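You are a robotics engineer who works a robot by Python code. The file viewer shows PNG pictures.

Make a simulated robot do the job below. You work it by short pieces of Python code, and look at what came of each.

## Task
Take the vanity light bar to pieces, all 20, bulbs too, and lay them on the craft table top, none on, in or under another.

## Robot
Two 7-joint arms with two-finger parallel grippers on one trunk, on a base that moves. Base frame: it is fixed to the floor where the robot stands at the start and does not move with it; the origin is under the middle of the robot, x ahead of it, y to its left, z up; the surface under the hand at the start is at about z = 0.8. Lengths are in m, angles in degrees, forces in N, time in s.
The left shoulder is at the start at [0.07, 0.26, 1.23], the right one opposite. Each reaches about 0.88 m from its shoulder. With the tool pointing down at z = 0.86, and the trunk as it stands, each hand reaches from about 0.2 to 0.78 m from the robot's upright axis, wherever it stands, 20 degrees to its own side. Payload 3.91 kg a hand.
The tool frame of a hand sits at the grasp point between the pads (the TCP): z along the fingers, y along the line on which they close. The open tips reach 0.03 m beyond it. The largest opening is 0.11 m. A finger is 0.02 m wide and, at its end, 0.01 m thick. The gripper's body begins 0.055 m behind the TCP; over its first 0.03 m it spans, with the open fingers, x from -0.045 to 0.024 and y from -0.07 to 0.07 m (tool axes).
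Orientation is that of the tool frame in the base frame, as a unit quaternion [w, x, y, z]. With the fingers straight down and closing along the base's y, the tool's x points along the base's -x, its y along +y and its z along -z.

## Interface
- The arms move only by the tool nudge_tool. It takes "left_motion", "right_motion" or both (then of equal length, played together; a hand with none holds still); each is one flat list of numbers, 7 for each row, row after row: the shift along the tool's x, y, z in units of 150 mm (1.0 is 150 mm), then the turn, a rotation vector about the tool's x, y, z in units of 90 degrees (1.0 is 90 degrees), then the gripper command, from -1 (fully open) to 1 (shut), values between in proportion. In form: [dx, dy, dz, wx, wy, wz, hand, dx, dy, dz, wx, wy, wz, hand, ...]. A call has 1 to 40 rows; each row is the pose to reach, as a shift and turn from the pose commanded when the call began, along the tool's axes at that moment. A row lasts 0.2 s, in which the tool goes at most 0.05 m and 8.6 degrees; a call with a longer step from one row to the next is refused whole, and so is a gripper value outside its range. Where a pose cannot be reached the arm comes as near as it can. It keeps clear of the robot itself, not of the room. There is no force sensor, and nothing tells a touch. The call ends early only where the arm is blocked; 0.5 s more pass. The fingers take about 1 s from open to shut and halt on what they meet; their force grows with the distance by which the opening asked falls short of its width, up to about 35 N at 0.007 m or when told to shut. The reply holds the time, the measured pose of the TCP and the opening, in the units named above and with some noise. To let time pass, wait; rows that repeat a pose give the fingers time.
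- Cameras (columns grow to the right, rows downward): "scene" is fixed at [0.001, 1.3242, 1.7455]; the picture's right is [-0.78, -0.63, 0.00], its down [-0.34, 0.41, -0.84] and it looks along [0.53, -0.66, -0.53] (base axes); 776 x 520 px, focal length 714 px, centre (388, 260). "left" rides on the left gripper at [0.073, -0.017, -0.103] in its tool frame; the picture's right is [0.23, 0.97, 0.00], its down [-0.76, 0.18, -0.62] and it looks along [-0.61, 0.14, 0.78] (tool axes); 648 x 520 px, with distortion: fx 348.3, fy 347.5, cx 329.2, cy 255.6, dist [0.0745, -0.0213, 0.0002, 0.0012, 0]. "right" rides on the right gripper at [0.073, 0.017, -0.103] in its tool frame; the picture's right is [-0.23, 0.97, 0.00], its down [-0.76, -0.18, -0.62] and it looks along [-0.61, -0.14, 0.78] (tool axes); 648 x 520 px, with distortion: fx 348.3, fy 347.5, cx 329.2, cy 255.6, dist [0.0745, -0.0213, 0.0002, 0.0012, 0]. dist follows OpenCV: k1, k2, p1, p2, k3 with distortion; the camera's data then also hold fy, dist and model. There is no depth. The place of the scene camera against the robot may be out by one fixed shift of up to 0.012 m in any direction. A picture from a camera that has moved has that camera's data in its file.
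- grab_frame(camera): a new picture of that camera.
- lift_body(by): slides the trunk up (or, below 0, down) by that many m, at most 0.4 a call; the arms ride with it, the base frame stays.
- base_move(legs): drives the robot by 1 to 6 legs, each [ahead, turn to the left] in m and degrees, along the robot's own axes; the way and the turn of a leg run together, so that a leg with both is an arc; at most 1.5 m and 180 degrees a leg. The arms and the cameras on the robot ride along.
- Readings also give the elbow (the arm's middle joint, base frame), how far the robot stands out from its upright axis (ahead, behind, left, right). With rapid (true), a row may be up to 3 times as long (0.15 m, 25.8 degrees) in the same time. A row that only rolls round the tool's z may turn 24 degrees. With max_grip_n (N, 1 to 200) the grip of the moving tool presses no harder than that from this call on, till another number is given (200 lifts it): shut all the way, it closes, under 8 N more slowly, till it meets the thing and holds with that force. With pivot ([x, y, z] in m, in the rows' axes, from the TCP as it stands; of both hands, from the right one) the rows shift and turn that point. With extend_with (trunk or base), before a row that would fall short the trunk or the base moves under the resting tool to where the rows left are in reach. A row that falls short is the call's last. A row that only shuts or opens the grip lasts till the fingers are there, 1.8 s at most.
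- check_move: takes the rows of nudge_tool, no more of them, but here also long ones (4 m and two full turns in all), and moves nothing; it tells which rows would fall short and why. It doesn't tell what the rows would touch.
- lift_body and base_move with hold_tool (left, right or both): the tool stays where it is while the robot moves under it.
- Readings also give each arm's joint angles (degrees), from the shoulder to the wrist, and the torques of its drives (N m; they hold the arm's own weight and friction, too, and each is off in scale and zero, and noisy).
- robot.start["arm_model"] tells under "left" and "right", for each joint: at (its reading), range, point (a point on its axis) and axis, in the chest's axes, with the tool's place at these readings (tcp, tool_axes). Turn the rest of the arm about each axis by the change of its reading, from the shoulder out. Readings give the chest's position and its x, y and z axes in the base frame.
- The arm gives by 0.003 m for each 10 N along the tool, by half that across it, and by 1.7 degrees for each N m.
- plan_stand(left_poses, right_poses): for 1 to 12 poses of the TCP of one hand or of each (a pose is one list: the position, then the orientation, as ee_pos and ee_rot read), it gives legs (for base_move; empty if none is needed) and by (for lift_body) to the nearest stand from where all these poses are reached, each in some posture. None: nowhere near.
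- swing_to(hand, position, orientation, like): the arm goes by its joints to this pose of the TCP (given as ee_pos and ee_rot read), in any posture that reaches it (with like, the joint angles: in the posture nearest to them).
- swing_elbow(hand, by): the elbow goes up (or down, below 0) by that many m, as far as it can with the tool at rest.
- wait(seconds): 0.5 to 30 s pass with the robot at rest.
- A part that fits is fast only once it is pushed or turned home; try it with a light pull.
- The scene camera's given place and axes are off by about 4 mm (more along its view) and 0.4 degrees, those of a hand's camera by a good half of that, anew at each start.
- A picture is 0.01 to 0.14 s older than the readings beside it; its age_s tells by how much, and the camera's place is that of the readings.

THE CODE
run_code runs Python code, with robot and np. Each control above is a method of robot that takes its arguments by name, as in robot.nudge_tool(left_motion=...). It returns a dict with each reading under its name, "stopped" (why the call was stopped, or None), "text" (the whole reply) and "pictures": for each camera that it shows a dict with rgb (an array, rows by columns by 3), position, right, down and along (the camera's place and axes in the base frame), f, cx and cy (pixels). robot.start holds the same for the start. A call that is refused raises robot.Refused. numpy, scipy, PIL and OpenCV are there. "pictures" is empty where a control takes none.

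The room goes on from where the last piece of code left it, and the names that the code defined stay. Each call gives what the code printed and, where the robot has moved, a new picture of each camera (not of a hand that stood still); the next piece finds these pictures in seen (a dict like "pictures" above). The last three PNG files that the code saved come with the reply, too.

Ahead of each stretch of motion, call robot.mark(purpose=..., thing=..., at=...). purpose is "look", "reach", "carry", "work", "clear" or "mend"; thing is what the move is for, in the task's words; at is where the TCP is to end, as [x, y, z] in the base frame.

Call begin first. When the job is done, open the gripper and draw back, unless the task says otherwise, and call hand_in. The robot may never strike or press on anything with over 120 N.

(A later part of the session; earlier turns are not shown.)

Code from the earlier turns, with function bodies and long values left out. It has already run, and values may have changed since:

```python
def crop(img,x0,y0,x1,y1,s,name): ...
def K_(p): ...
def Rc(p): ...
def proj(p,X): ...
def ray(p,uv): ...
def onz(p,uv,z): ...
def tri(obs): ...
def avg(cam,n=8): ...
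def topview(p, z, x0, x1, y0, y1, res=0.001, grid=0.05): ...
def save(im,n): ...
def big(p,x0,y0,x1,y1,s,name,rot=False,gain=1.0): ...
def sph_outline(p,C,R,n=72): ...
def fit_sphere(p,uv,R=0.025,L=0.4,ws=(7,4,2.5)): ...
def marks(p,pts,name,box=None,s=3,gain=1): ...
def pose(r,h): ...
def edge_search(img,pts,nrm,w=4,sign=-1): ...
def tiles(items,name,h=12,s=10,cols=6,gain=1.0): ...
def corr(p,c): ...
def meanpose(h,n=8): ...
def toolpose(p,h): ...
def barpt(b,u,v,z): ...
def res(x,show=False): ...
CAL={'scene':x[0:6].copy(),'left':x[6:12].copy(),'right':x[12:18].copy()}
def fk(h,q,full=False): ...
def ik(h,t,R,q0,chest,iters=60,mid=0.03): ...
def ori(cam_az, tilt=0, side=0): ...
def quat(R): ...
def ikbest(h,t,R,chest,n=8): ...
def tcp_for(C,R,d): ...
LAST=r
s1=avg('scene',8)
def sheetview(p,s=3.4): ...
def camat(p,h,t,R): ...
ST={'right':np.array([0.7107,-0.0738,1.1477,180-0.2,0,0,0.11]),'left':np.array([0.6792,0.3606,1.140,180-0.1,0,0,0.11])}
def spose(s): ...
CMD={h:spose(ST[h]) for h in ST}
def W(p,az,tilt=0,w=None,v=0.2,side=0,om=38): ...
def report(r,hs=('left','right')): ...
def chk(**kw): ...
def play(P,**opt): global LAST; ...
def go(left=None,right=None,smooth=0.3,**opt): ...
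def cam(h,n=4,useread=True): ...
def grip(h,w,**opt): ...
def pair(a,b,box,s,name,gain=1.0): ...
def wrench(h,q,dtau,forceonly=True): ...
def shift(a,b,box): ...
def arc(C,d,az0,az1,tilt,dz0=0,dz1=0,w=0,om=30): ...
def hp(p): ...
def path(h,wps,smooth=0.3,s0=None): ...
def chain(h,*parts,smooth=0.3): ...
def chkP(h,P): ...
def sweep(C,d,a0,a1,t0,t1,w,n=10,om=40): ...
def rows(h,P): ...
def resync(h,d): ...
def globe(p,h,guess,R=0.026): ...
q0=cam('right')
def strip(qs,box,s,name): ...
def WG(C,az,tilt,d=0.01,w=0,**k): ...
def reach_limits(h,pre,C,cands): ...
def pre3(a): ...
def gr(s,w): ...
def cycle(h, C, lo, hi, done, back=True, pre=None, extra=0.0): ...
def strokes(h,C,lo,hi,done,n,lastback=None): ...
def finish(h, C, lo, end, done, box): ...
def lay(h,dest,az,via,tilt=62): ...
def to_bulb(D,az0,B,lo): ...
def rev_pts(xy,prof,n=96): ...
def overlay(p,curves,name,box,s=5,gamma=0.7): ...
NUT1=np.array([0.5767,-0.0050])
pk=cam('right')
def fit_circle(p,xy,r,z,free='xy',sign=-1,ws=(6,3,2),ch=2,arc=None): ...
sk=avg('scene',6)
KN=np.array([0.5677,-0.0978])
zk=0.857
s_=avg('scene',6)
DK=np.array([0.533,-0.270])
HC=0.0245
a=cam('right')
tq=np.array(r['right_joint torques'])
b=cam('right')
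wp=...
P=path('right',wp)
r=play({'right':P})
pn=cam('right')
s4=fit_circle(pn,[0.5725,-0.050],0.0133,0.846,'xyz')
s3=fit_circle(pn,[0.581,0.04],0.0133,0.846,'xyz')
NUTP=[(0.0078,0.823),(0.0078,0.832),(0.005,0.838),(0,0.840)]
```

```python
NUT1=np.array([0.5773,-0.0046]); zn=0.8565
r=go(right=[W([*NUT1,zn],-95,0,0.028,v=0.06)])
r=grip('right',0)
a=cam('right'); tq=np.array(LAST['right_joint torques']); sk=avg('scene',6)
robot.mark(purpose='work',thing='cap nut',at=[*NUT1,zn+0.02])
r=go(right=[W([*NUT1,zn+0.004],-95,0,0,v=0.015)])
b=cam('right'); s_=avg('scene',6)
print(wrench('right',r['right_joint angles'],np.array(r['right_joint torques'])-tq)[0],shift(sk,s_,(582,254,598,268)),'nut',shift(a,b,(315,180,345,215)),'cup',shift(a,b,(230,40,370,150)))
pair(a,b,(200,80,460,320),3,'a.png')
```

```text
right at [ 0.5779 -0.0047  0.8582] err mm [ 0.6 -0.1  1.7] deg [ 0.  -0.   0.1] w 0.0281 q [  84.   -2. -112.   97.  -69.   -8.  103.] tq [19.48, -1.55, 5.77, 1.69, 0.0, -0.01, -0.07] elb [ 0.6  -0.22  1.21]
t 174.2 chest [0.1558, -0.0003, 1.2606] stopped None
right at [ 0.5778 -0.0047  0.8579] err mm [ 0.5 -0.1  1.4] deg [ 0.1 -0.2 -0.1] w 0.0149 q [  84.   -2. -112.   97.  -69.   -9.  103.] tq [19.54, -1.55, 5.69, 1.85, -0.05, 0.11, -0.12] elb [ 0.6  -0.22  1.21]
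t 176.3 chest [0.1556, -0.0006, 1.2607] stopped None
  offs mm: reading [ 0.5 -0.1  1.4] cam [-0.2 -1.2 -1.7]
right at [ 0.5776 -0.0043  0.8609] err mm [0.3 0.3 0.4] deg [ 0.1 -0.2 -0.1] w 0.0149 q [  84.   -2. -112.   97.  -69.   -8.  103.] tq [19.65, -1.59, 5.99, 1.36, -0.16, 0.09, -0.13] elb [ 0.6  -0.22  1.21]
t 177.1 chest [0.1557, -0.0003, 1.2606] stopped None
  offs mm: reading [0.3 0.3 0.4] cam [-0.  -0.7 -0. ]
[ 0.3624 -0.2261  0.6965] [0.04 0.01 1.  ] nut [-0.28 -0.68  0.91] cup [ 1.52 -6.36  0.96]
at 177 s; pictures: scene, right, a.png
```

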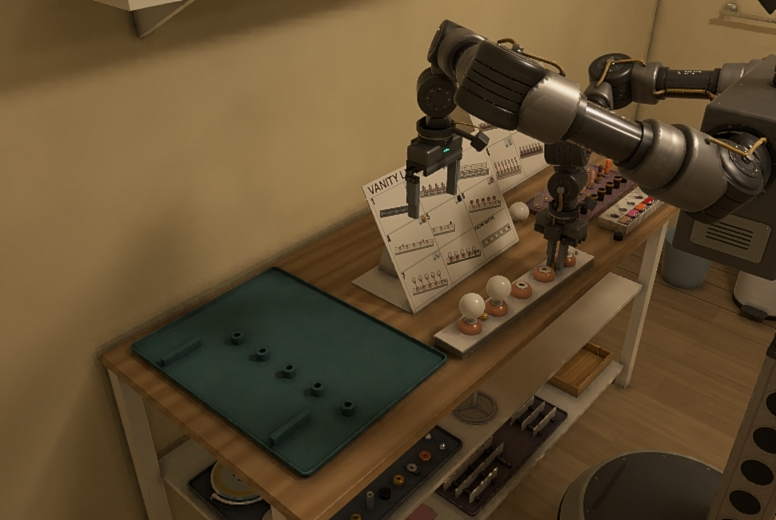

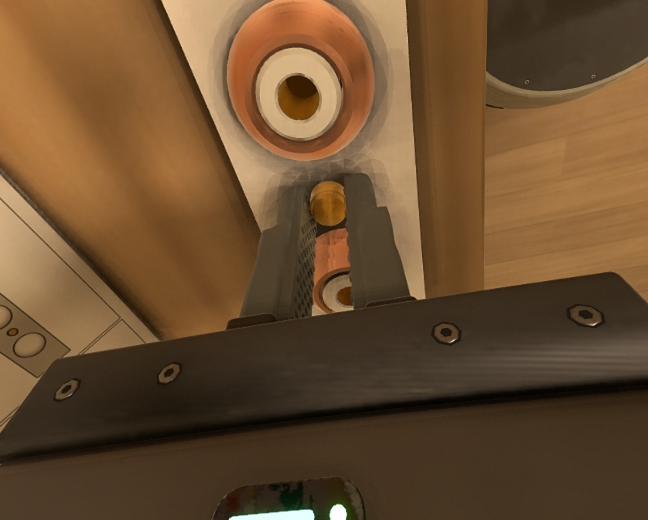

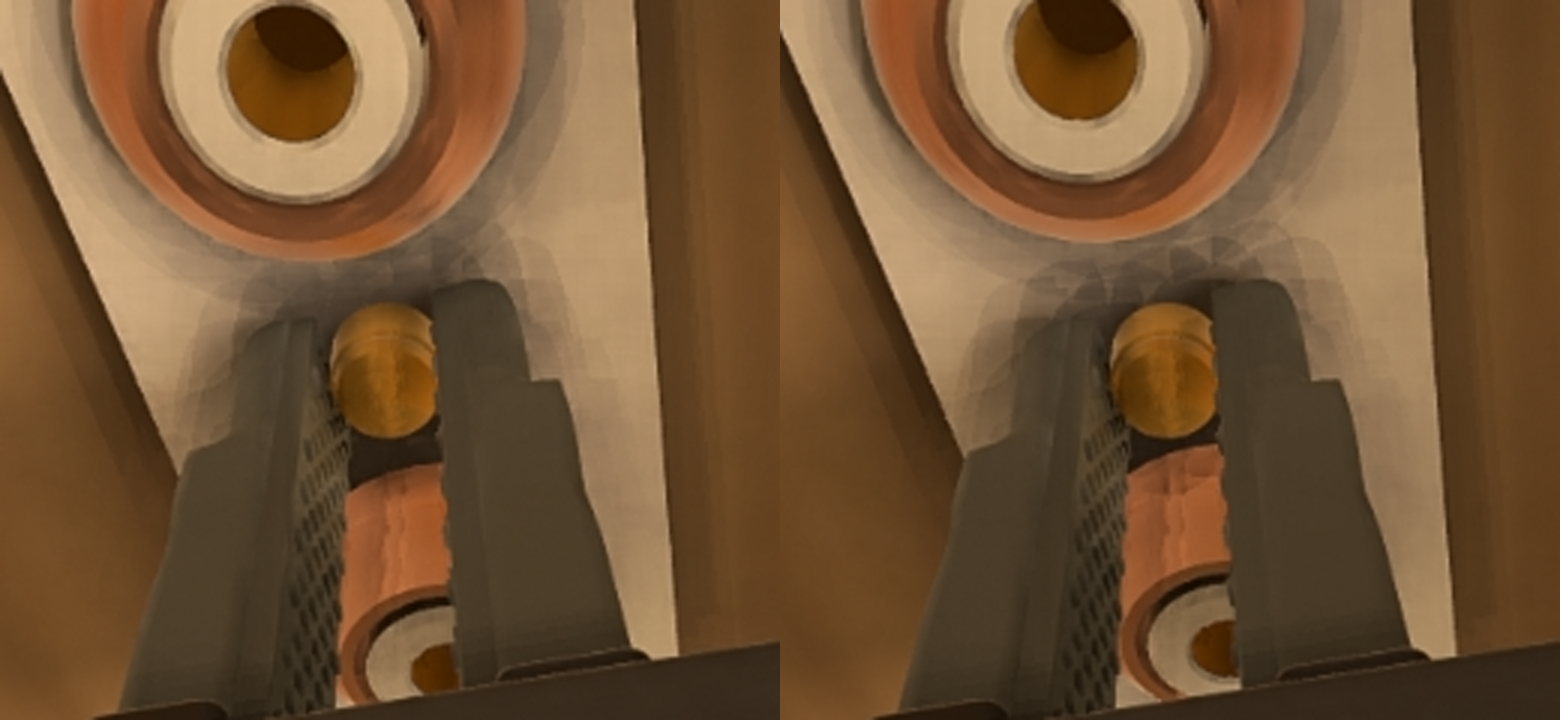

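```python
HC=0.0237
DN1=np.array([0.582,-0.271])
wp=[W([*NUT1,zn+0.026],-95,0,0,v=0.07),W([NUT1[0],NUT1[1]-0.02,zn+0.04],-95,0,0),W([0.58,-0.13,zn+0.04],-94,0,0),W([DN1[0],DN1[1]+0.015,zn+0.008],-92,0,0),W([*DN1,zn-HC+0.007],-92,0,0,v=0.1),W([*DN1,zn-HC],-92,0,0,v=0.02)]
P=path('right',wp); assert chkP('right',P)
robot.mark(purpose='carry',thing='cap nut',at=list(P[-1][:3]))
r=play({'right':P}); a=cam('right'); tq=np.array(r['right_joint torques'])
robot.mark(purpose='clear',thing='cap nut',at=list(P[-1][:3]))
r=grip('right',0.027); b=cam('right')
print('F change',wrench('right',r['right_joint angles'],np.array(r['right_joint torques'])-tq)[0])
pair(a,b,(200,80,460,320),3,'a.png')
print({k:v for k,v in r.items() if k.startswith('left')}, r['chest position'])
```

```text
13 rows: every row is in reach
right at [ 0.5816 -0.2709  0.8311] err mm [-0.4  0.1 -1.7] deg [ 0.2 -0.2 -0.3] w 0.0149 q [  85.   38. -120.  113.  -61.  -16.   74.] tq [16.75, -0.35, 4.92, 2.04, -0.03, -0.05, -0.11] elb [ 0.54 -0.47  1.21]
t 179.9 chest [0.1559, 0.0002, 1.2534] stopped None
  offs mm: reading [-0.4  0.1 -1.7] cam [-0.1 -0.9 -1. ]
right at [ 0.5817 -0.2707  0.8309] err mm [-0.3  0.3 -1.9] deg [ 0.2 -0.2 -0.3] w 0.0269 q [  85.   38. -120.  113.  -61.  -16.   74.] tq [17.63, 0.17, 4.99, 2.46, -0.04, 0.07, -0.09] elb [ 0.54 -0.47  1.21]
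t 180.7 chest [0.1559, 0.0003, 1.2534] stopped None
  offs mm: reading [-0.3  0.3 -1.9] cam [-0.  -0.6 -1. ]
F change [-0.687  -0.0877  2.4362]
{'left_ee_pos': [0.6751, 0.3593, 1.1401], 'left_ee_rot': [0.0, 0.001, 1.0, 0.0], 'left_grip_width': 0.1103, 'left_joint angles': [125.8, 42.3, -119.3, 99.2, -82.3, 24.7, 141.8], 'left_joint torques': [22.27, -4.13, 7.08, -2.6, -0.29, 0.34, 0.3], 'left_elbow': [0.4766, 0.4948, 1.4185]} [0.1559, 0.0003, 1.2534]
at 181 s; pictures: scene, right, a.png
```

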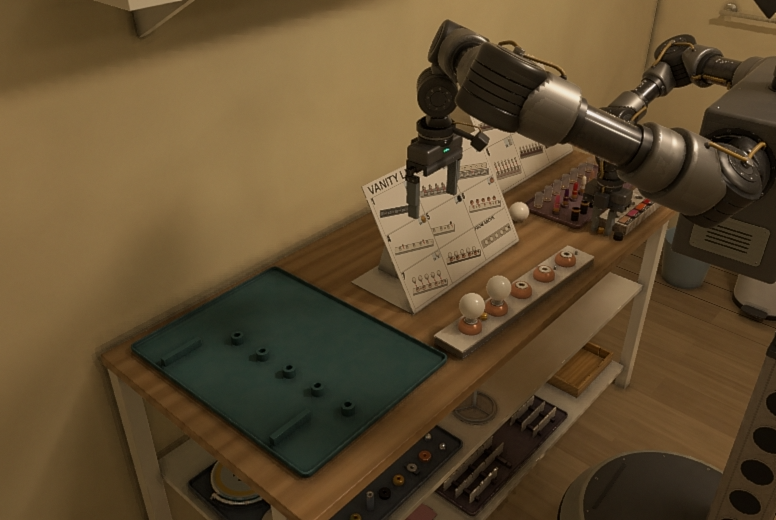

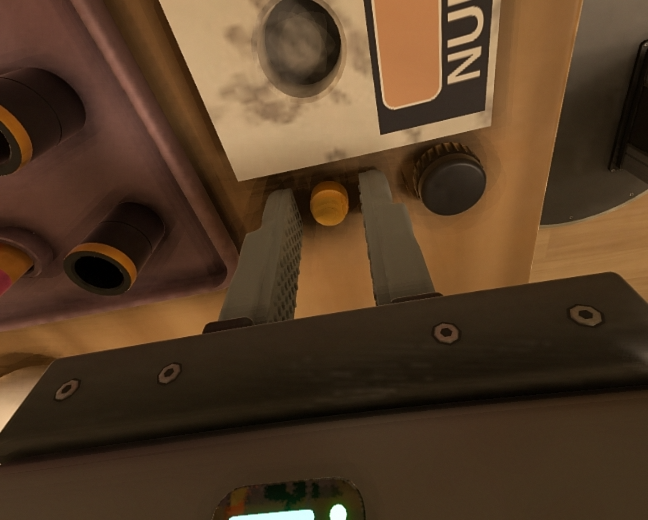

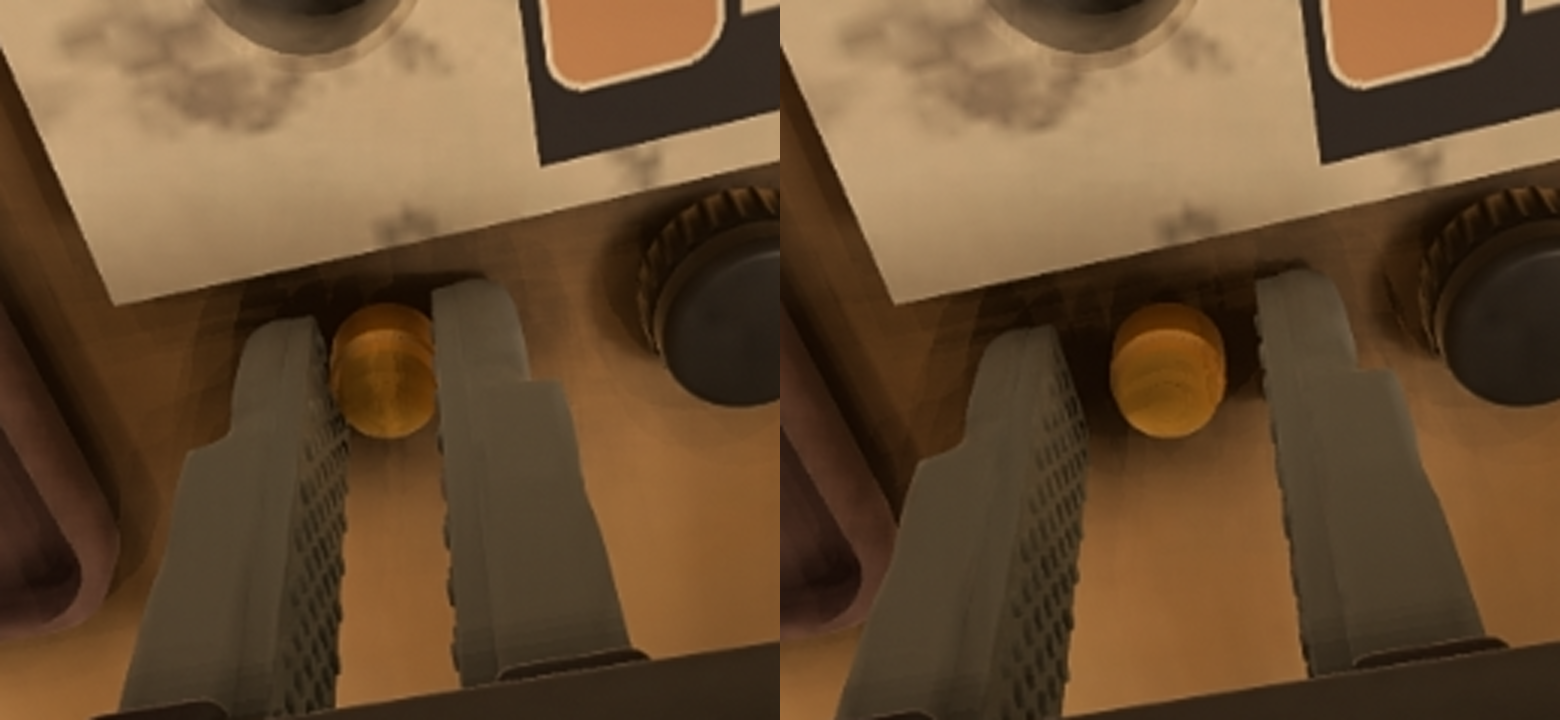

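```python
ST['left']=np.array([0.6755,0.3597,1.140,179.9,0,0,0.11]); CMD['left']=spose(ST['left'])
B1=np.array([0.5975,0.2192,0.881]); lo,hi=-140,178
PL=chain('left',[WG(B1+[0.012,0.02,0.10],85,0,w=0.07,om=41),WG(B1+[0,0,0.055],55,0,w=0.066,om=41)],[WG(B1+[0,0,0.055],lo,0,w=0.066,om=116)])
PR=path('right',[W([*DN1,0.865],-92,0,0.027,v=0.1),W([0.57,-0.31,0.93],-92,0,0.035),W([0.53,-0.42,1.0],-92,0,0.045)])
ex=np.array([WG(B1,lo,0)['s']]+[WG(B1,a,0)['s'] for a in np.linspace(lo,hi,7)[1:]]); ex[:,6]=0.066
assert chkP('left',np.vstack([PL,ex])) and chkP('right',PR)
robot.mark(purpose='reach',thing='bulb',at=list(B1+[0,0,0.01]))
r=play({'left':PL,'right':PR})
p=cam('left'); gl=globe(p,'left',B1); print(gl)
```

```text
34 rows: every row is in reach
9 rows: every row is in reach
left at [0.5985 0.218  0.9481] err mm [ 1.  -1.2  2.1] deg [-0.  -0.3 -0.2] w 0.066 q [ 105.   29. -124.  120.  -61.   -2. -142.] tq [23.49, -0.32, 5.91, -0.18, -0.38, 0.14, 0.39] elb [0.56 0.42 1.33]
right at [ 0.5276 -0.4207  0.999 ] err mm [-2.4 -0.7 -1. ] deg [ 0.2 -0.2 -0.3] w 0.045 q [ 115.   68. -121.  130.  -78.    2.   62.] tq [11.77, -6.12, 5.5, 0.64, -0.06, 0.09, -0.08] elb [ 0.38 -0.6   1.31]
t 186.8 chest [0.1563, 0.0006, 1.2579] stopped None
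  offs mm: reading [ 1.  -1.2  2.1] cam [-0.5 -2.6  1.1]
(array([0.5969, 0.2194, 0.8816]), array([-0.0001,  0.0018,  0.0654]), np.int64(62), np.float64(0.08303398476257812))
at 187 s; pictures: scene, right, left
```

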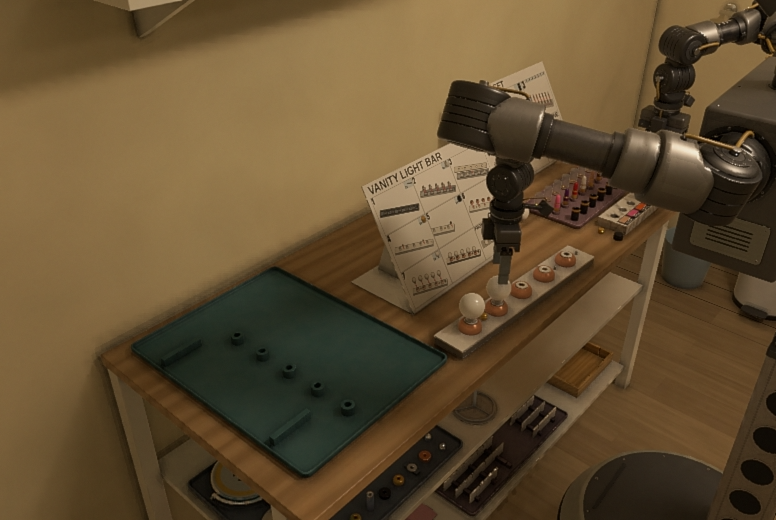

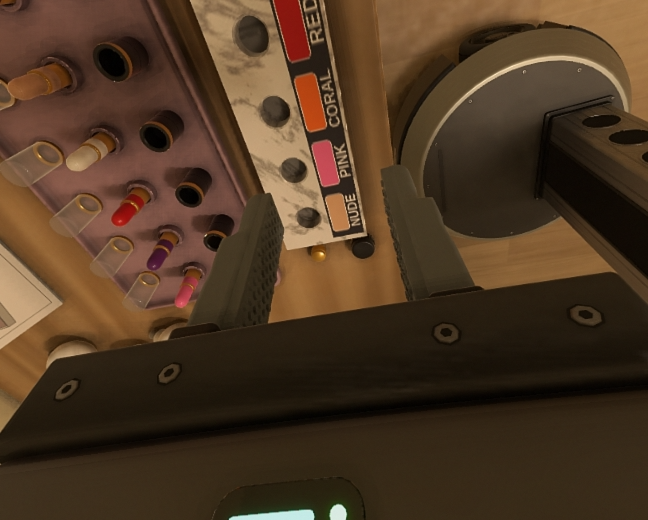

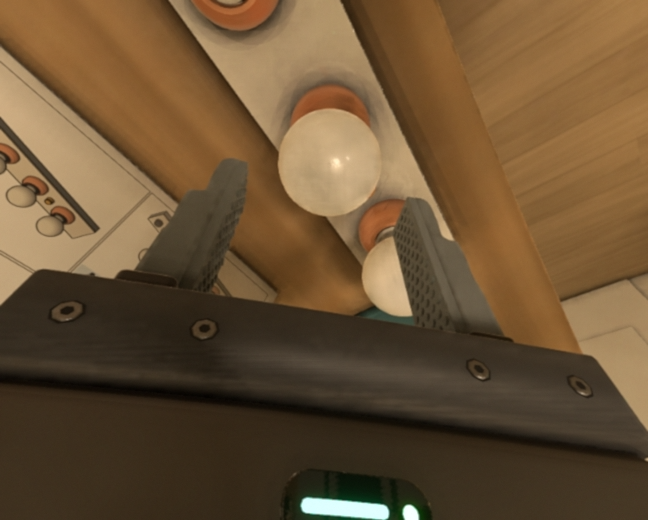

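```python
resync('left',np.array([0.0003,-0.0016,0.0013]))
B1=np.array([0.597,0.2194,0.881]); lo,hi=-152,168
r=go(left=[WG(B1,lo,0,w=0.064,v=0.09)],max_grip_n=15)
p=cam('left'); gl=globe(p,'left',B1); print(gl); assert np.linalg.norm(gl[1][:2])<0.0025
robot.mark(purpose='work',thing='bulb',at=list(B1+[0,0,0.018]))
done=strokes('left',B1,lo,hi,0,3)
finish('left',B1,lo,20,done,(511,283,533,299))
```

```text
left at [0.5981 0.221  0.8912] err mm [1.1 1.6 0.2] deg [0.1 0.1 0. ] w 0.0637 q [  98.   28. -126.  116.  -58.   -7. -158.] tq [23.03, 0.23, 5.56, 0.22, -0.36, 0.27, 0.38] elb [0.57 0.42 1.29]
t 188.9 chest [0.1563, 0.0006, 1.2579] stopped None
  offs mm: reading [1.1 1.6 0.2] cam [0.3 0.4 0.7]
(array([0.5976, 0.2185, 0.8827]), array([ 0.0006, -0.0015,  0.0086]), np.int64(62), np.float64(0.14248192826803013))
34 rows: every row is in reach
left at [0.5979 0.2199 0.8943] err mm [0.9 0.5 1. ] deg [ 0.2  0.1 -0.2] w 0.0619 q [  87.   33. -108.  115.  -74.  -10. -161.] tq [23.21, 0.99, 6.79, 0.39, -0.17, 0.33, 0.37] elb [0.56 0.44 1.23]
t 197.3 chest [0.1562, 0.0006, 1.2579] stopped None
  offs mm: reading [0.9 0.5 1. ] cam [-0.3  1.1  1.4]
320 (array([0.5978, 0.2185, 0.8844]), array([ 0.0002, -0.0015,  0.0096]), np.int64(59), np.float64(0.12455124369011265))
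34 rows: every row is in reach
left at [0.5983 0.2202 0.8967] err mm [1.3 0.8 1.2] deg [-0.1 -0.3  0. ] w 0.0619 q [  84.   34. -103.  115.  -78.  -11. -161.] tq [22.88, 0.71, 6.57, 0.9, -0.08, 0.09, 0.25] elb [0.56 0.44 1.22]
t 205.7 chest [0.1562, 0.0006, 1.2579] stopped None
  offs mm: reading [1.3 0.8 1.2] cam [ 1.  -0.2  1.5]
640 (array([0.5977, 0.2183, 0.8857]), array([ 0.0007, -0.0011,  0.0107]), np.int64(56), np.float64(0.1331624384579652))
34 rows: every row is in reach
left at [0.598  0.2221 0.8976] err mm [ 1.   2.7 -0.2] deg [ 0.  -0.   0.1] w 0.0617 q [  84.   34. -103.  115.  -78.  -11. -161.] tq [23.45, 0.23, 6.53, 0.72, -0.14, 0.26, 0.32] elb [0.56 0.45 1.22]
t 213.7 chest [0.1547, -0.0005, 1.2575] stopped None
  offs mm: reading [ 1.   2.7 -0.2] cam [0.7 0.4 0.1]
960 (array([0.5979, 0.2186, 0.8885]), array([ 0.0006, -0.0018,  0.0092]), np.int64(60), np.float64(0.11635781036405202))
10 rows: every row is in reach
left at [0.5969 0.2201 0.9003] err mm [-0.1  0.7  0.8] deg [-0.2  0.1  0.3] w 0.0511 q [ 79.  34. -94. 115. -85. -12.  10.] tq [22.22, 1.65, 5.95, 0.56, -0.85, 0.24, 0.27] elb [0.55 0.45 1.19]
t 217.1 chest [0.1546, -0.0005, 1.2575] stopped None
  offs mm: reading [-0.1  0.7  0.8] cam [-0.7 -0.6 -0. ]
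left at [0.5973 0.2203 0.9029] err mm [ 0.3  0.9 -0.1] deg [-0.2 -0.   0.3] w 0.0511 q [  83.   34. -100.  115.  -80.  -11.   11.] tq [23.27, 2.51, 7.12, 0.11, -1.0, 0.23, 0.27] elb [0.56 0.45 1.22]
t 217.9 chest [0.1568, -0.0003, 1.2583] stopped None
  offs mm: reading [ 0.3  0.9 -0.1] cam [ 1.3 -0.1  0.3]
total 1132 F [0.3052 0.7638 3.7558] rise 0.0026000000000000467 cup in hand view [ 0.49 -0.51  0.99] scene [0.03 0.   0.99]
at 218 s; pictures: scene, left, a.png
```

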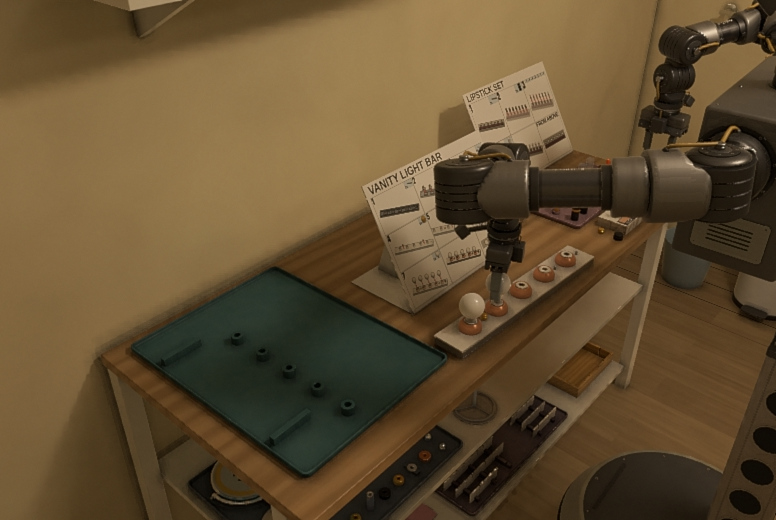

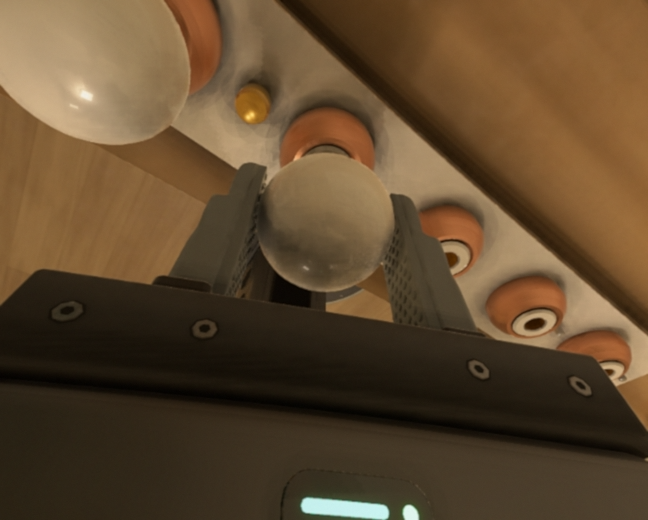

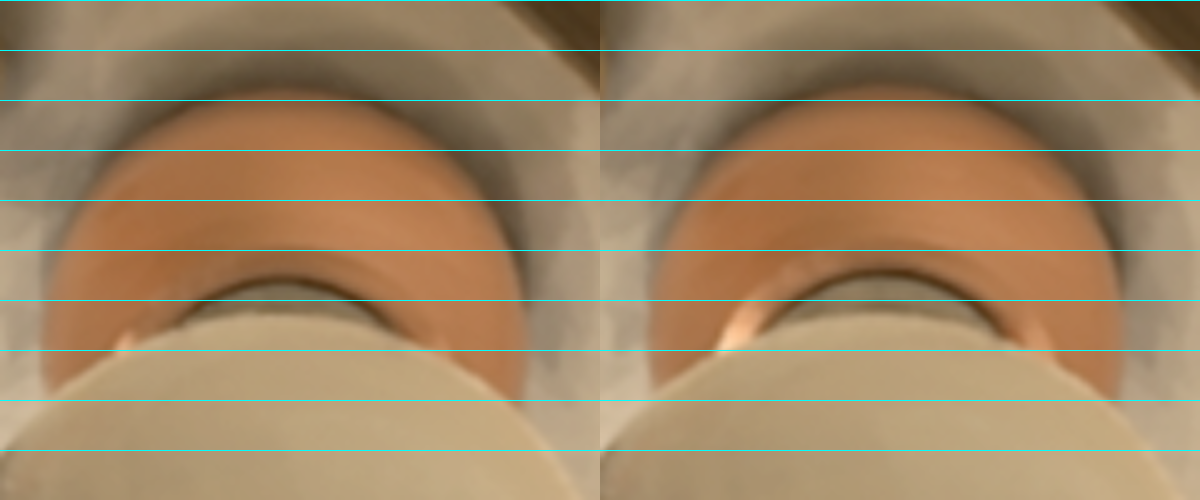

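```python
resync('left',np.array([0.0003,0.0004,0.0003]))
D3=np.array([0.708,-0.174,0.8255])
lay('left',D3,-42,[WG([0.607,0.11,0.95],2,18),WG([0.635,-0.03,0.935],-26,44),WG([0.675,-0.125,0.90],-39,58)])
```

```text
21 rows: every row is in reach
left at [ 0.7005 -0.168   0.8304] err mm [-0.9  0.1  0.2] deg [-0.1  0.2  0.1] w 0.0511 q [  68.   -6. -127.   76.   12.  -44.  -82.] tq [22.47, -2.46, 6.21, -0.2, 0.96, 0.08, 0.35] elb [0.56 0.2  1.1 ]
t 222.4 chest [0.1546, 0.0001, 1.257] stopped None
  offs mm: reading [-0.9  0.1  0.2] cam [-1.2 -0.3  1. ]
held (array([ 0.7069, -0.1736,  0.8266]), array([ 0.0004, -0.0001,  0.0092]), np.int64(62), np.float64(0.09216791162393553))
left at [ 0.7021 -0.1675  0.8281] err mm [ 0.7  0.6 -2.1] deg [-0.1  0.2  0.2] w 0.064 q [  68.   -6. -127.   76.   12.  -44.  -82.] tq [23.21, -3.19, 6.55, 0.5, 1.26, 0.01, 0.37] elb [0.56 0.2  1.09]
t 223.2 chest [0.1549, -0.0002, 1.2569] stopped None
  offs mm: reading [ 0.7  0.6 -2.1] cam [ 0.3 -0.5 -0.9]
free (array([ 0.709 , -0.172 ,  0.8266]), array([ 0.0015, -0.0018,  0.0083]), np.int64(72), np.float64(0.0896698257254776))
at 223 s; pictures: scene, left
```

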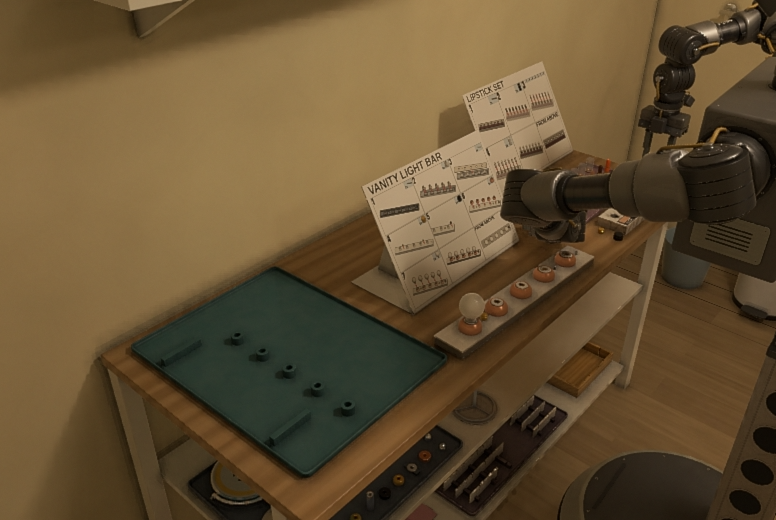

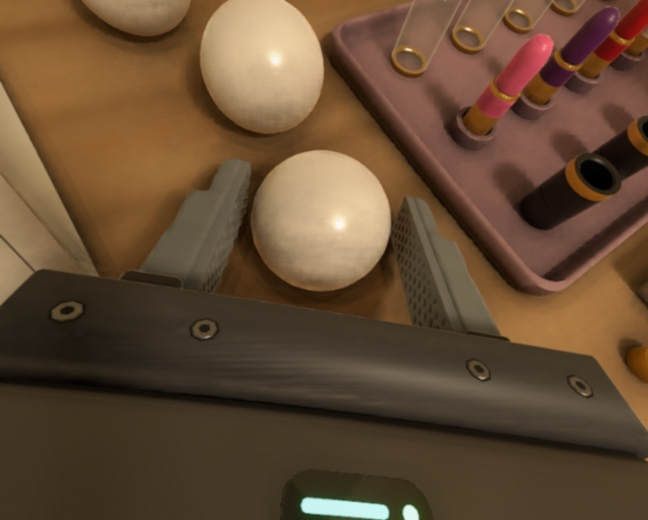

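```python
B0=np.array([0.6055,0.3085,0.881]); lo,hi=-140,180
wp=[WG(D3+[-0.008,0.008,0.035],-42,59,w=0.066,v=0.08),WG(D3+[-0.04,0.06,0.085],-48,42,w=0.066,om=41),WG([0.63,0.06,0.965],-72,12,w=0.066,om=41),WG([0.61,0.22,0.965],-104,0,w=0.066,om=41),WG(B0+[0,-0.006,0.072],-126,0,w=0.066,om=41),WG(B0+[0,0,0.05],lo,0,w=0.066,om=41)]
P=path('left',wp)
ex=np.array([WG(B0,lo,0)['s']]+[WG(B0,a,0)['s'] for a in np.linspace(lo,hi,7)[1:]]); ex[:,6]=0.066
assert chkP('left',np.vstack([P,ex]))
robot.mark(purpose='reach',thing='bulb',at=list(B0+[0,0,0.01]))
r=play({'left':P})
p=cam('left'); gl=globe(p,'left',B0); print(gl)
```

```text
27 rows: every row is in reach
left at [0.606  0.3096 0.9391] err mm [ 0.5  1.1 -1.9] deg [-0.2  0.2  0.2] w 0.0659 q [ 104.   43. -123.  118.  -65.   -2. -159.] tq [21.11, -0.79, 6.47, -1.07, -0.2, 0.16, 0.4] elb [0.51 0.5  1.31]
t 227.7 chest [0.1548, -0.0004, 1.2539] stopped None
  offs mm: reading [ 0.5  1.1 -1.9] cam [-0.4  1.2 -1.4]
(array([0.6056, 0.3083, 0.8825]), array([ 0.0003, -0.0007,  0.0574]), np.int64(45), np.float64(0.08775250775759981))
at 228 s; pictures: scene, left
```

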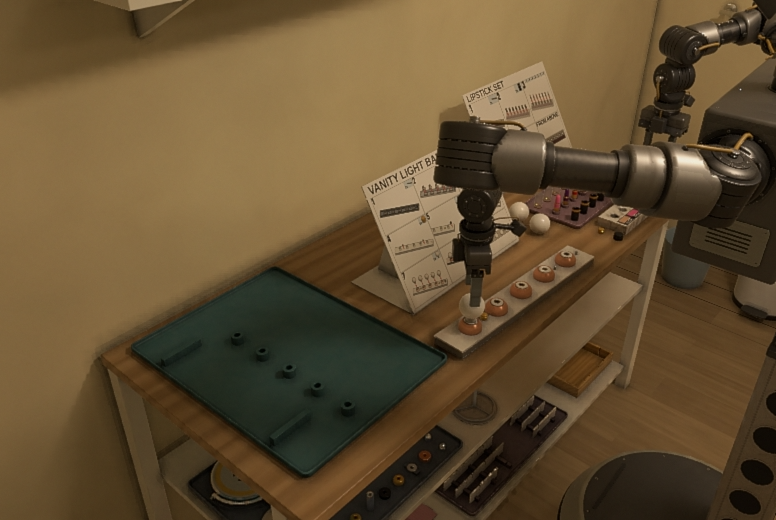

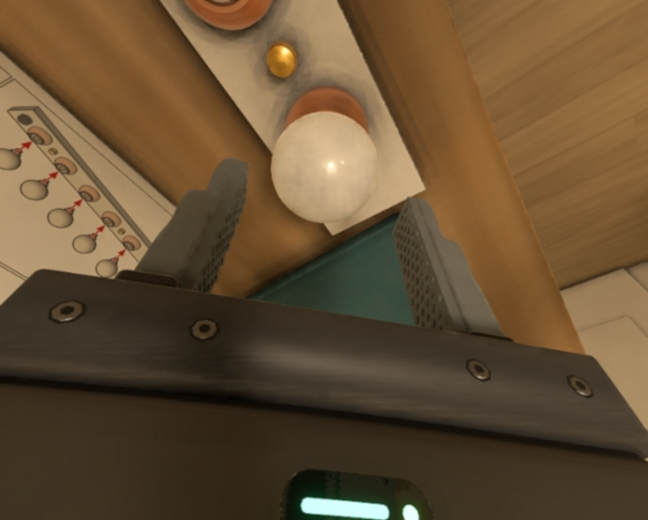

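```python
B0=np.array([0.6055,0.3079,0.8815])
r=go(left=[WG(B0,lo,0,w=0.064,v=0.09)])
p=cam('left'); gl=globe(p,'left',B0); print(gl); assert np.linalg.norm(gl[1][:2])<0.0025
robot.mark(purpose='work',thing='bulb',at=list(B0+[0,0,0.018]))
done=strokes('left',B0,lo,hi,0,3)
finish('left',B0,lo,32,done,(511,283,533,299))
```

```text
left at [0.6063 0.3094 0.8899] err mm [ 0.8  1.5 -1.6] deg [ 0.1 -0.1  0.2] w 0.065 q [  98.   42. -125.  114.  -60.   -6. -161.] tq [21.07, 0.14, 5.82, 0.58, -0.23, 0.02, 0.26] elb [0.52 0.49 1.27]
t 228.9 chest [0.156, -0.0001, 1.2542] stopped None
  offs mm: reading [ 0.8  1.5 -1.6] cam [-0.7  1.4 -0.1]
(array([0.6049, 0.3079, 0.8817]), array([ 0.0011, -0.0003,  0.0092]), np.int64(64), np.float64(0.15838052267691322))
34 rows: every row is in reach
left at [0.6058 0.3085 0.8926] err mm [ 0.3  0.6 -1.2] deg [-0.1  0.1 -0.1] w 0.0619 q [  84.   46. -103.  113.  -76.  -10. -164.] tq [21.56, 0.88, 6.87, 0.59, -0.3, 0.16, 0.39] elb [0.51 0.51 1.22]
t 237.5 chest [0.156, -0.0002, 1.2542] stopped None
  offs mm: reading [ 0.3  0.6 -1.2] cam [-1.5  1.1 -0.6]
320 (array([0.6059, 0.3083, 0.8841]), array([-0.0005, -0.0006,  0.0091]), np.int64(60), np.float64(0.1283175211256704))
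34 rows: every row is in reach
left at [0.6066 0.3081 0.8956] err mm [ 1.1  0.2 -0.4] deg [-0.1  0.1 -0.1] w 0.0622 q [  81.   47.  -97.  113.  -80.  -11. -164.] tq [21.09, 1.5, 6.78, 0.26, -0.18, 0.34, 0.38] elb [0.5  0.51 1.21]
t 245.5 chest [0.156, -0.0004, 1.2542] stopped None
  offs mm: reading [ 1.1  0.2 -0.4] cam [-0.2  0.1 -0.8]
640 (array([0.6057, 0.308 , 0.8863]), array([0.0001, 0.0001, 0.0093]), np.int64(58), np.float64(0.11357325411121719))
34 rows: every row is in reach
left at [0.6057 0.3074 0.8985] err mm [ 0.2 -0.5  0.2] deg [ 0.1  0.1 -0. ] w 0.062 q [  82.   46.  -97.  113.  -80.  -10. -164.] tq [21.08, 1.07, 6.63, 0.35, -0.14, 0.21, 0.4] elb [0.5  0.51 1.21]
t 253.9 chest [0.156, -0.0004, 1.254] stopped None
  offs mm: reading [ 0.2 -0.5  0.2] cam [ 0.1 -1.   0.5]
960 (array([0.6054, 0.3086, 0.8886]), array([-0.0006,  0.001 ,  0.0099]), np.int64(62), np.float64(0.16645540371275475))
10 rows: every row is in reach
left at [0.6058 0.3088 0.8997] err mm [ 0.3  0.9 -0.3] deg [-0.1 -0.1  0. ] w 0.0509 q [ 77.  47. -90. 113. -85. -12.   8.] tq [20.79, 2.4, 7.27, 0.15, -0.39, 0.27, 0.36] elb [0.5  0.52 1.19]
t 257.1 chest [0.156, -0.0004, 1.254] stopped None
  offs mm: reading [ 0.3  0.9 -0.3] cam [-0.3 -0.6 -1.1]
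left at [0.6066 0.3083 0.9027] err mm [ 1.1  0.4 -0.8] deg [-0.1 -0.   0. ] w 0.0509 q [ 82.  47. -98. 114. -80. -10.   8.] tq [20.52, 1.3, 6.99, 0.62, -0.32, 0.28, 0.24] elb [0.51 0.51 1.21]
t 258.1 chest [0.1559, -0.0002, 1.2554] stopped None
  offs mm: reading [ 1.1  0.4 -0.8] cam [ 0.5 -1.3 -0.8]
total 1132 F [-0.1575 -0.678  -0.9247] rise 0.0029999999999998916 cup in hand view [-0.64 -2.28  0.99] scene [0.01 0.01 1.  ]
at 258 s; pictures: scene, left, a.png
```

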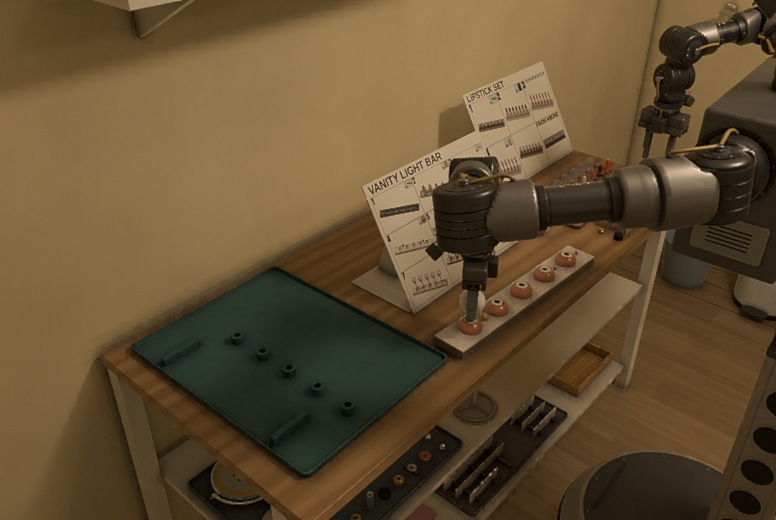

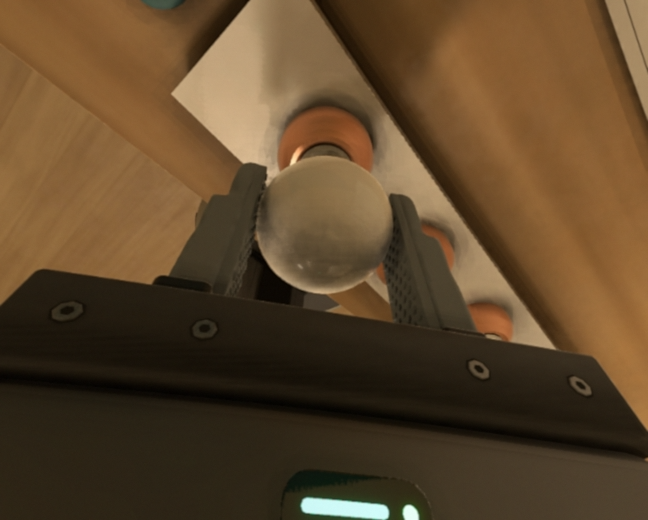

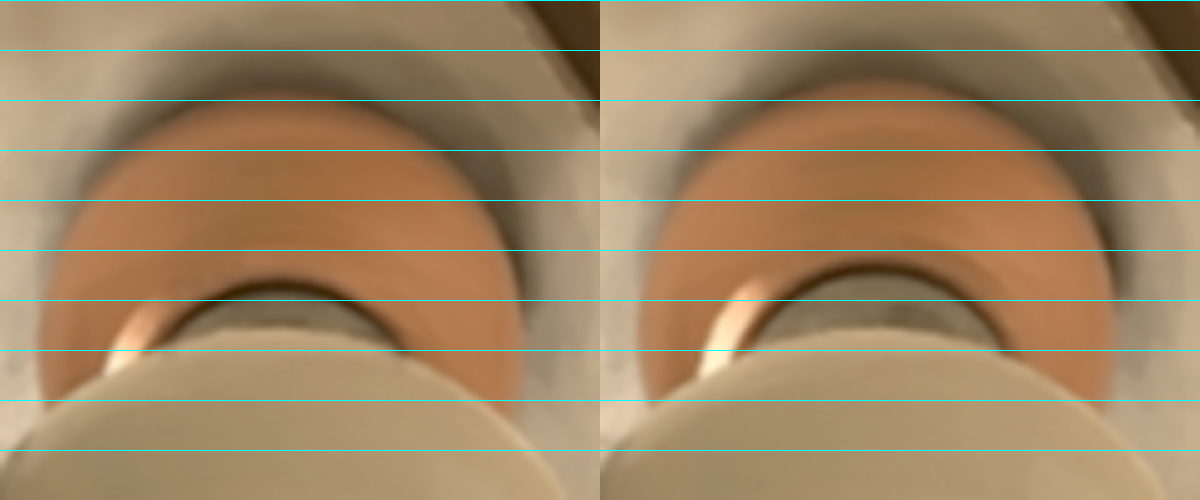

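```python
D4=np.array([0.627,-0.196,0.8258])
lay('left',D4,-35,[WG([0.605,0.18,0.95],10,15),WG([0.60,0.0,0.945],-20,40),WG([0.605,-0.14,0.91],-33,58)])
```

```text
22 rows: every row is in reach
left at [ 0.6211 -0.1896  0.831 ] err mm [1.3 1.3 0.5] deg [-0.1  0.1  0. ] w 0.0509 q [  77.  -22. -141.   85.   -9.  -65.  -39.] tq [20.65, -2.9, 5.5, -0.16, 0.46, -0.43, 0.37] elb [0.55 0.1  1.15]
t 262.9 chest [0.1551, -0.0007, 1.2531] stopped None
  offs mm: reading [1.3 1.3 0.5] cam [ 2.1 -0.2 -0.4]
held (array([ 0.6275, -0.1951,  0.8254]), array([-0.0008, -0.    ,  0.0094]), np.int64(63), np.float64(0.11162065491244258))
left at [ 0.6213 -0.1899  0.8309] err mm [1.5 1.  0.4] deg [-0.   0.2  0.2] w 0.0636 q [  77.  -22. -141.   85.   -9.  -65.  -39.] tq [19.84, -2.03, 5.34, -0.6, 0.62, -0.41, 0.23] elb [0.55 0.1  1.15]
t 263.7 chest [0.1553, -0.0008, 1.2531] stopped None
  offs mm: reading [1.5 1.  0.4] cam [ 2.3 -0.3 -0.7]
free (array([ 0.6268, -0.1959,  0.8252]), array([-0.0009,  0.0009,  0.0092]), np.int64(72), np.float64(0.09275000109919011))
at 264 s; pictures: scene, left
```

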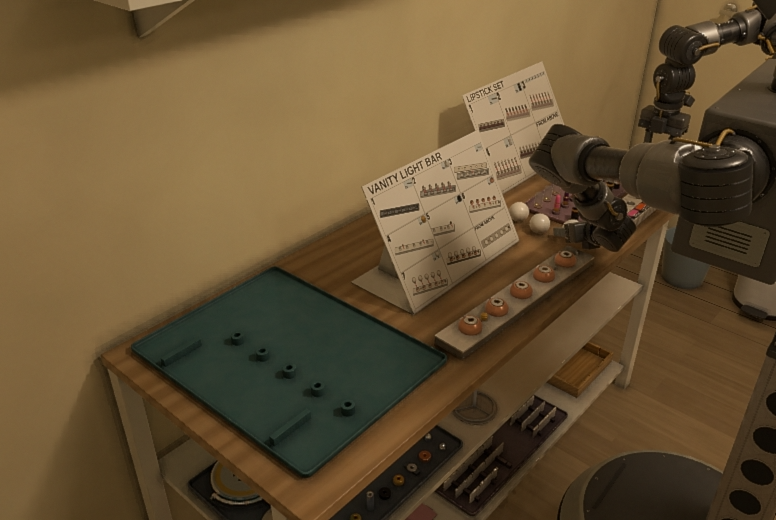

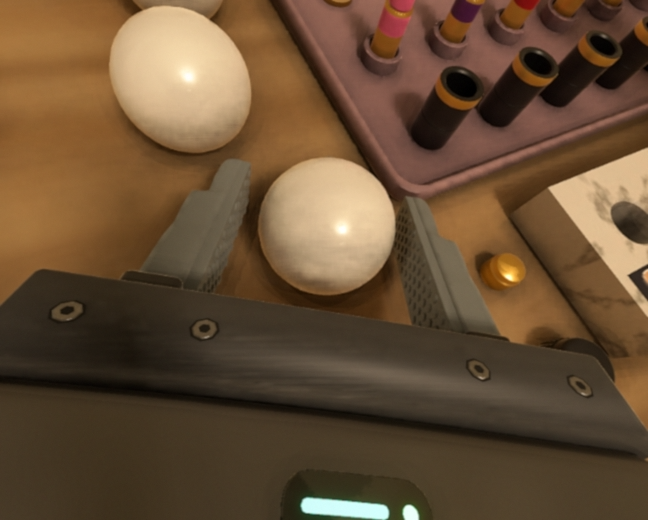

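```python
SK=[np.array(v) for v in([0.6054,0.3082],[0.5975,0.2187],[0.5890,0.1295],[0.5812,0.0397],[0.5729,-0.0498])]
wp=[WG(D4+[-0.006,0.005,0.035],-35,57,w=0.066,v=0.08),WG(D4+[-0.02,0.04,0.075],-38,36,w=0.066,om=41),W([0.578,-0.075,0.905],-45,8,0.066,om=41),W([*SK[4],0.885],-48,0,0.066,om=41)]
P=path('left',wp); assert chkP('left',P)
robot.mark(purpose='reach',thing='socket cup',at=[*SK[4],0.855])
r=play({'left':P}); pc4=cam('left')
print(fit_circle(pc4,SK[4],0.0133,0.846,'xyz'))
CUP=[(0.0235,0.8235),(0.0255,0.830),(0.023,0.839),(0.017,0.8455)]
overlay(pc4,[rev_pts(SK[4],CUP,40)],'a.png',(240,100,420,260),6);
save(topview(corr(avg('scene',8),CAL['scene']),0.80,0.48,0.68,0.2,0.92,0.0005,0.02),'b.png')
```

```text
11 rows: every row is in reach
left at [ 0.5725 -0.0499  0.8852] err mm [-0.4 -0.1  0.2] deg [ 0.1 -0.   0.1] w 0.0658 q [  88.   -9. -109.   92.  -72.   -3.  -36.] tq [23.74, -0.37, 7.23, 0.0, -0.23, 0.2, 0.36] elb [0.59 0.17 1.23]
t 266.6 chest [0.1556, -0.0002, 1.2521] stopped None
  offs mm: reading [-0.4 -0.1  0.2] cam [-1.  -0.3  1.2]
(array([ 0.5729, -0.0505,  0.8468,  0.0133]), np.int64(90), 0.04)
at 267 s; pictures: scene, left, a.png, b.png
```

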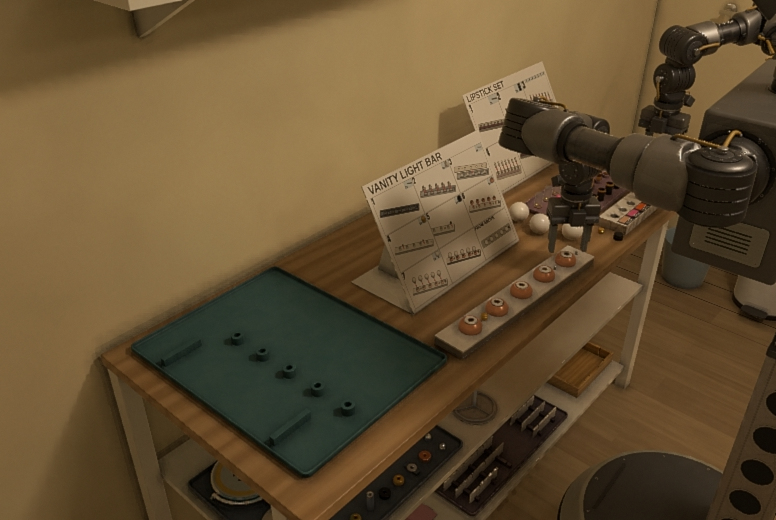

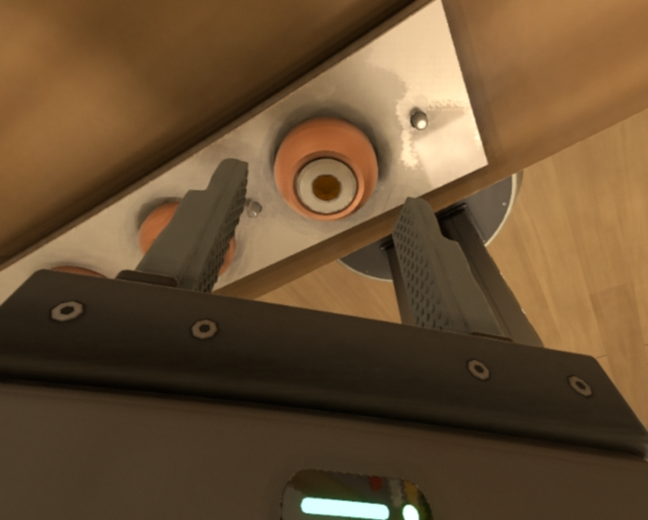

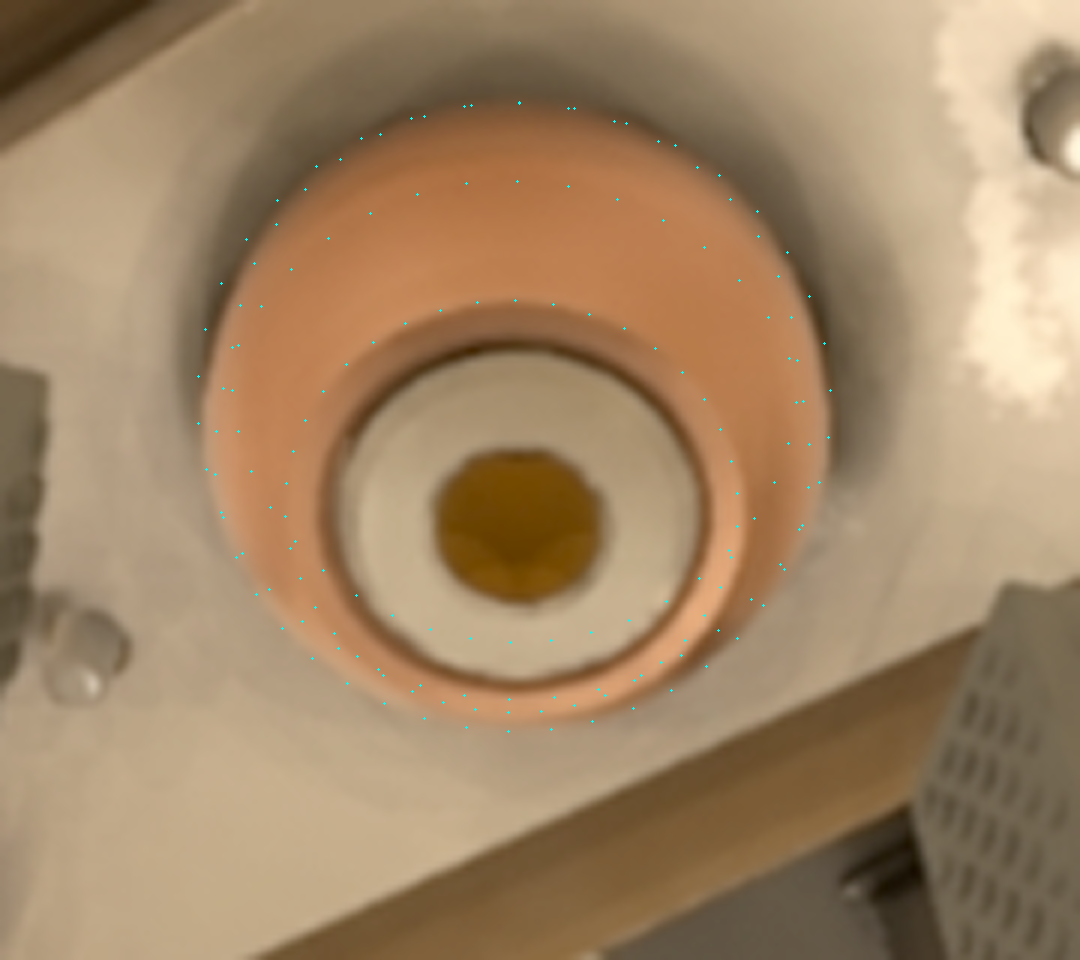

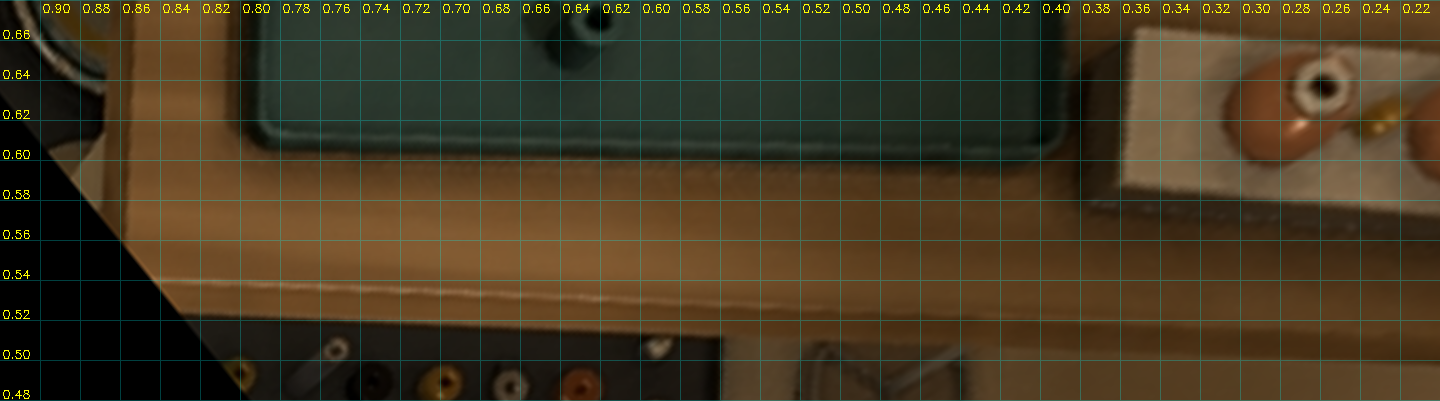

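```python
zc=0.8545; HC=0.0237
def cup_pick(i,xy,az):
    go(left=[W([*xy,zc+0.006],az,0,0.064,v=0.09),W([*xy,zc],az,0,0.064,v=0.04)])
    r=grip('left',0); assert 0.046<r['left_grip_width']<0.054
def cup_carry(xy,az,D,azd,stop):
    return [W([*xy,zc+0.026],az,0,0,v=0.06),W([*xy,zc+0.042],az,0,0,v=0.12),W([xy[0]-0.008,xy[1]+0.04,zc+0.05],az+3,0,0,v=0.23),W([D[0],max(D[1]-0.05,xy[1]+0.06),zc+0.045],azd-3,0,0,v=0.23)]+stop
DC=[np.array(v) for v in([0.5725,0.79],[0.5703,0.718],[0.568,0.646],[0.5658,0.574],[0.5636,0.502])]
xy=np.array([0.5729,-0.0502])
Pchk=chain('left',[W([*xy,zc],-48,0,0.064)],cup_carry(xy,-48,DC[0],-14,[W([*DC[0],zc-HC],-14,0,0)])); assert chkP('left',Pchk)
cup_pick(4,xy,-48); a=cam('left'); sk=avg('scene',4)
robot.mark(purpose='carry',thing='socket cup',at=[*DC[0],zc-HC])
r=go(left=[W([*xy,zc+0.008],-48,0,0,v=0.03)]); b=cam('left'); s_=avg('scene',4)
sh=shift(sk,s_,(535,266,556,282)); print('cover',sh); pair(a,b,(220,80,440,300),3,'a.png')
```

```text
27 rows: every row is in reach
left at [ 0.5731 -0.0507  0.8528] err mm [ 0.2 -0.5 -1.7] deg [ 0.1 -0.   0.1] w 0.0637 q [  84.  -10. -112.   89.  -69.   -5.  -39.] tq [23.44, -0.61, 6.89, 0.2, -0.12, 0.08, 0.37] elb [0.59 0.17 1.21]
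t 267.7 chest [0.1557, -0.0002, 1.2521] stopped None
left at [ 0.5732 -0.0509  0.8527] err mm [ 0.3 -0.7 -1.8] deg [0.  0.  0.1] w 0.048 q [  84.  -10. -112.   89.  -69.   -5.  -39.] tq [22.16, -0.88, 6.69, 0.09, -0.18, 0.26, 0.26] elb [0.59 0.17 1.21]
t 268.9 chest [0.1556, -0.0002, 1.2521] stopped None
  offs mm: reading [ 0.3 -0.7 -1.8] cam [-0.4 -1.   0. ]
left at [ 0.5733 -0.0489  0.8634] err mm [0.4 1.3 0.9] deg [ 0.1 -0.   0.1] w 0.0479 q [  85.  -10. -111.   90.  -70.   -5.  -38.] tq [23.43, 0.01, 6.63, -0.08, -0.28, 0.27, 0.35] elb [0.59 0.17 1.21]
t 269.9 chest [0.1558, -0.0002, 1.2521] stopped None
  offs mm: reading [0.4 1.3 0.9] cam [ 0.4 -0.1  0.8]
cover [-0.02 -0.02  0.99]
at 270 s; pictures: scene, left, a.png
```

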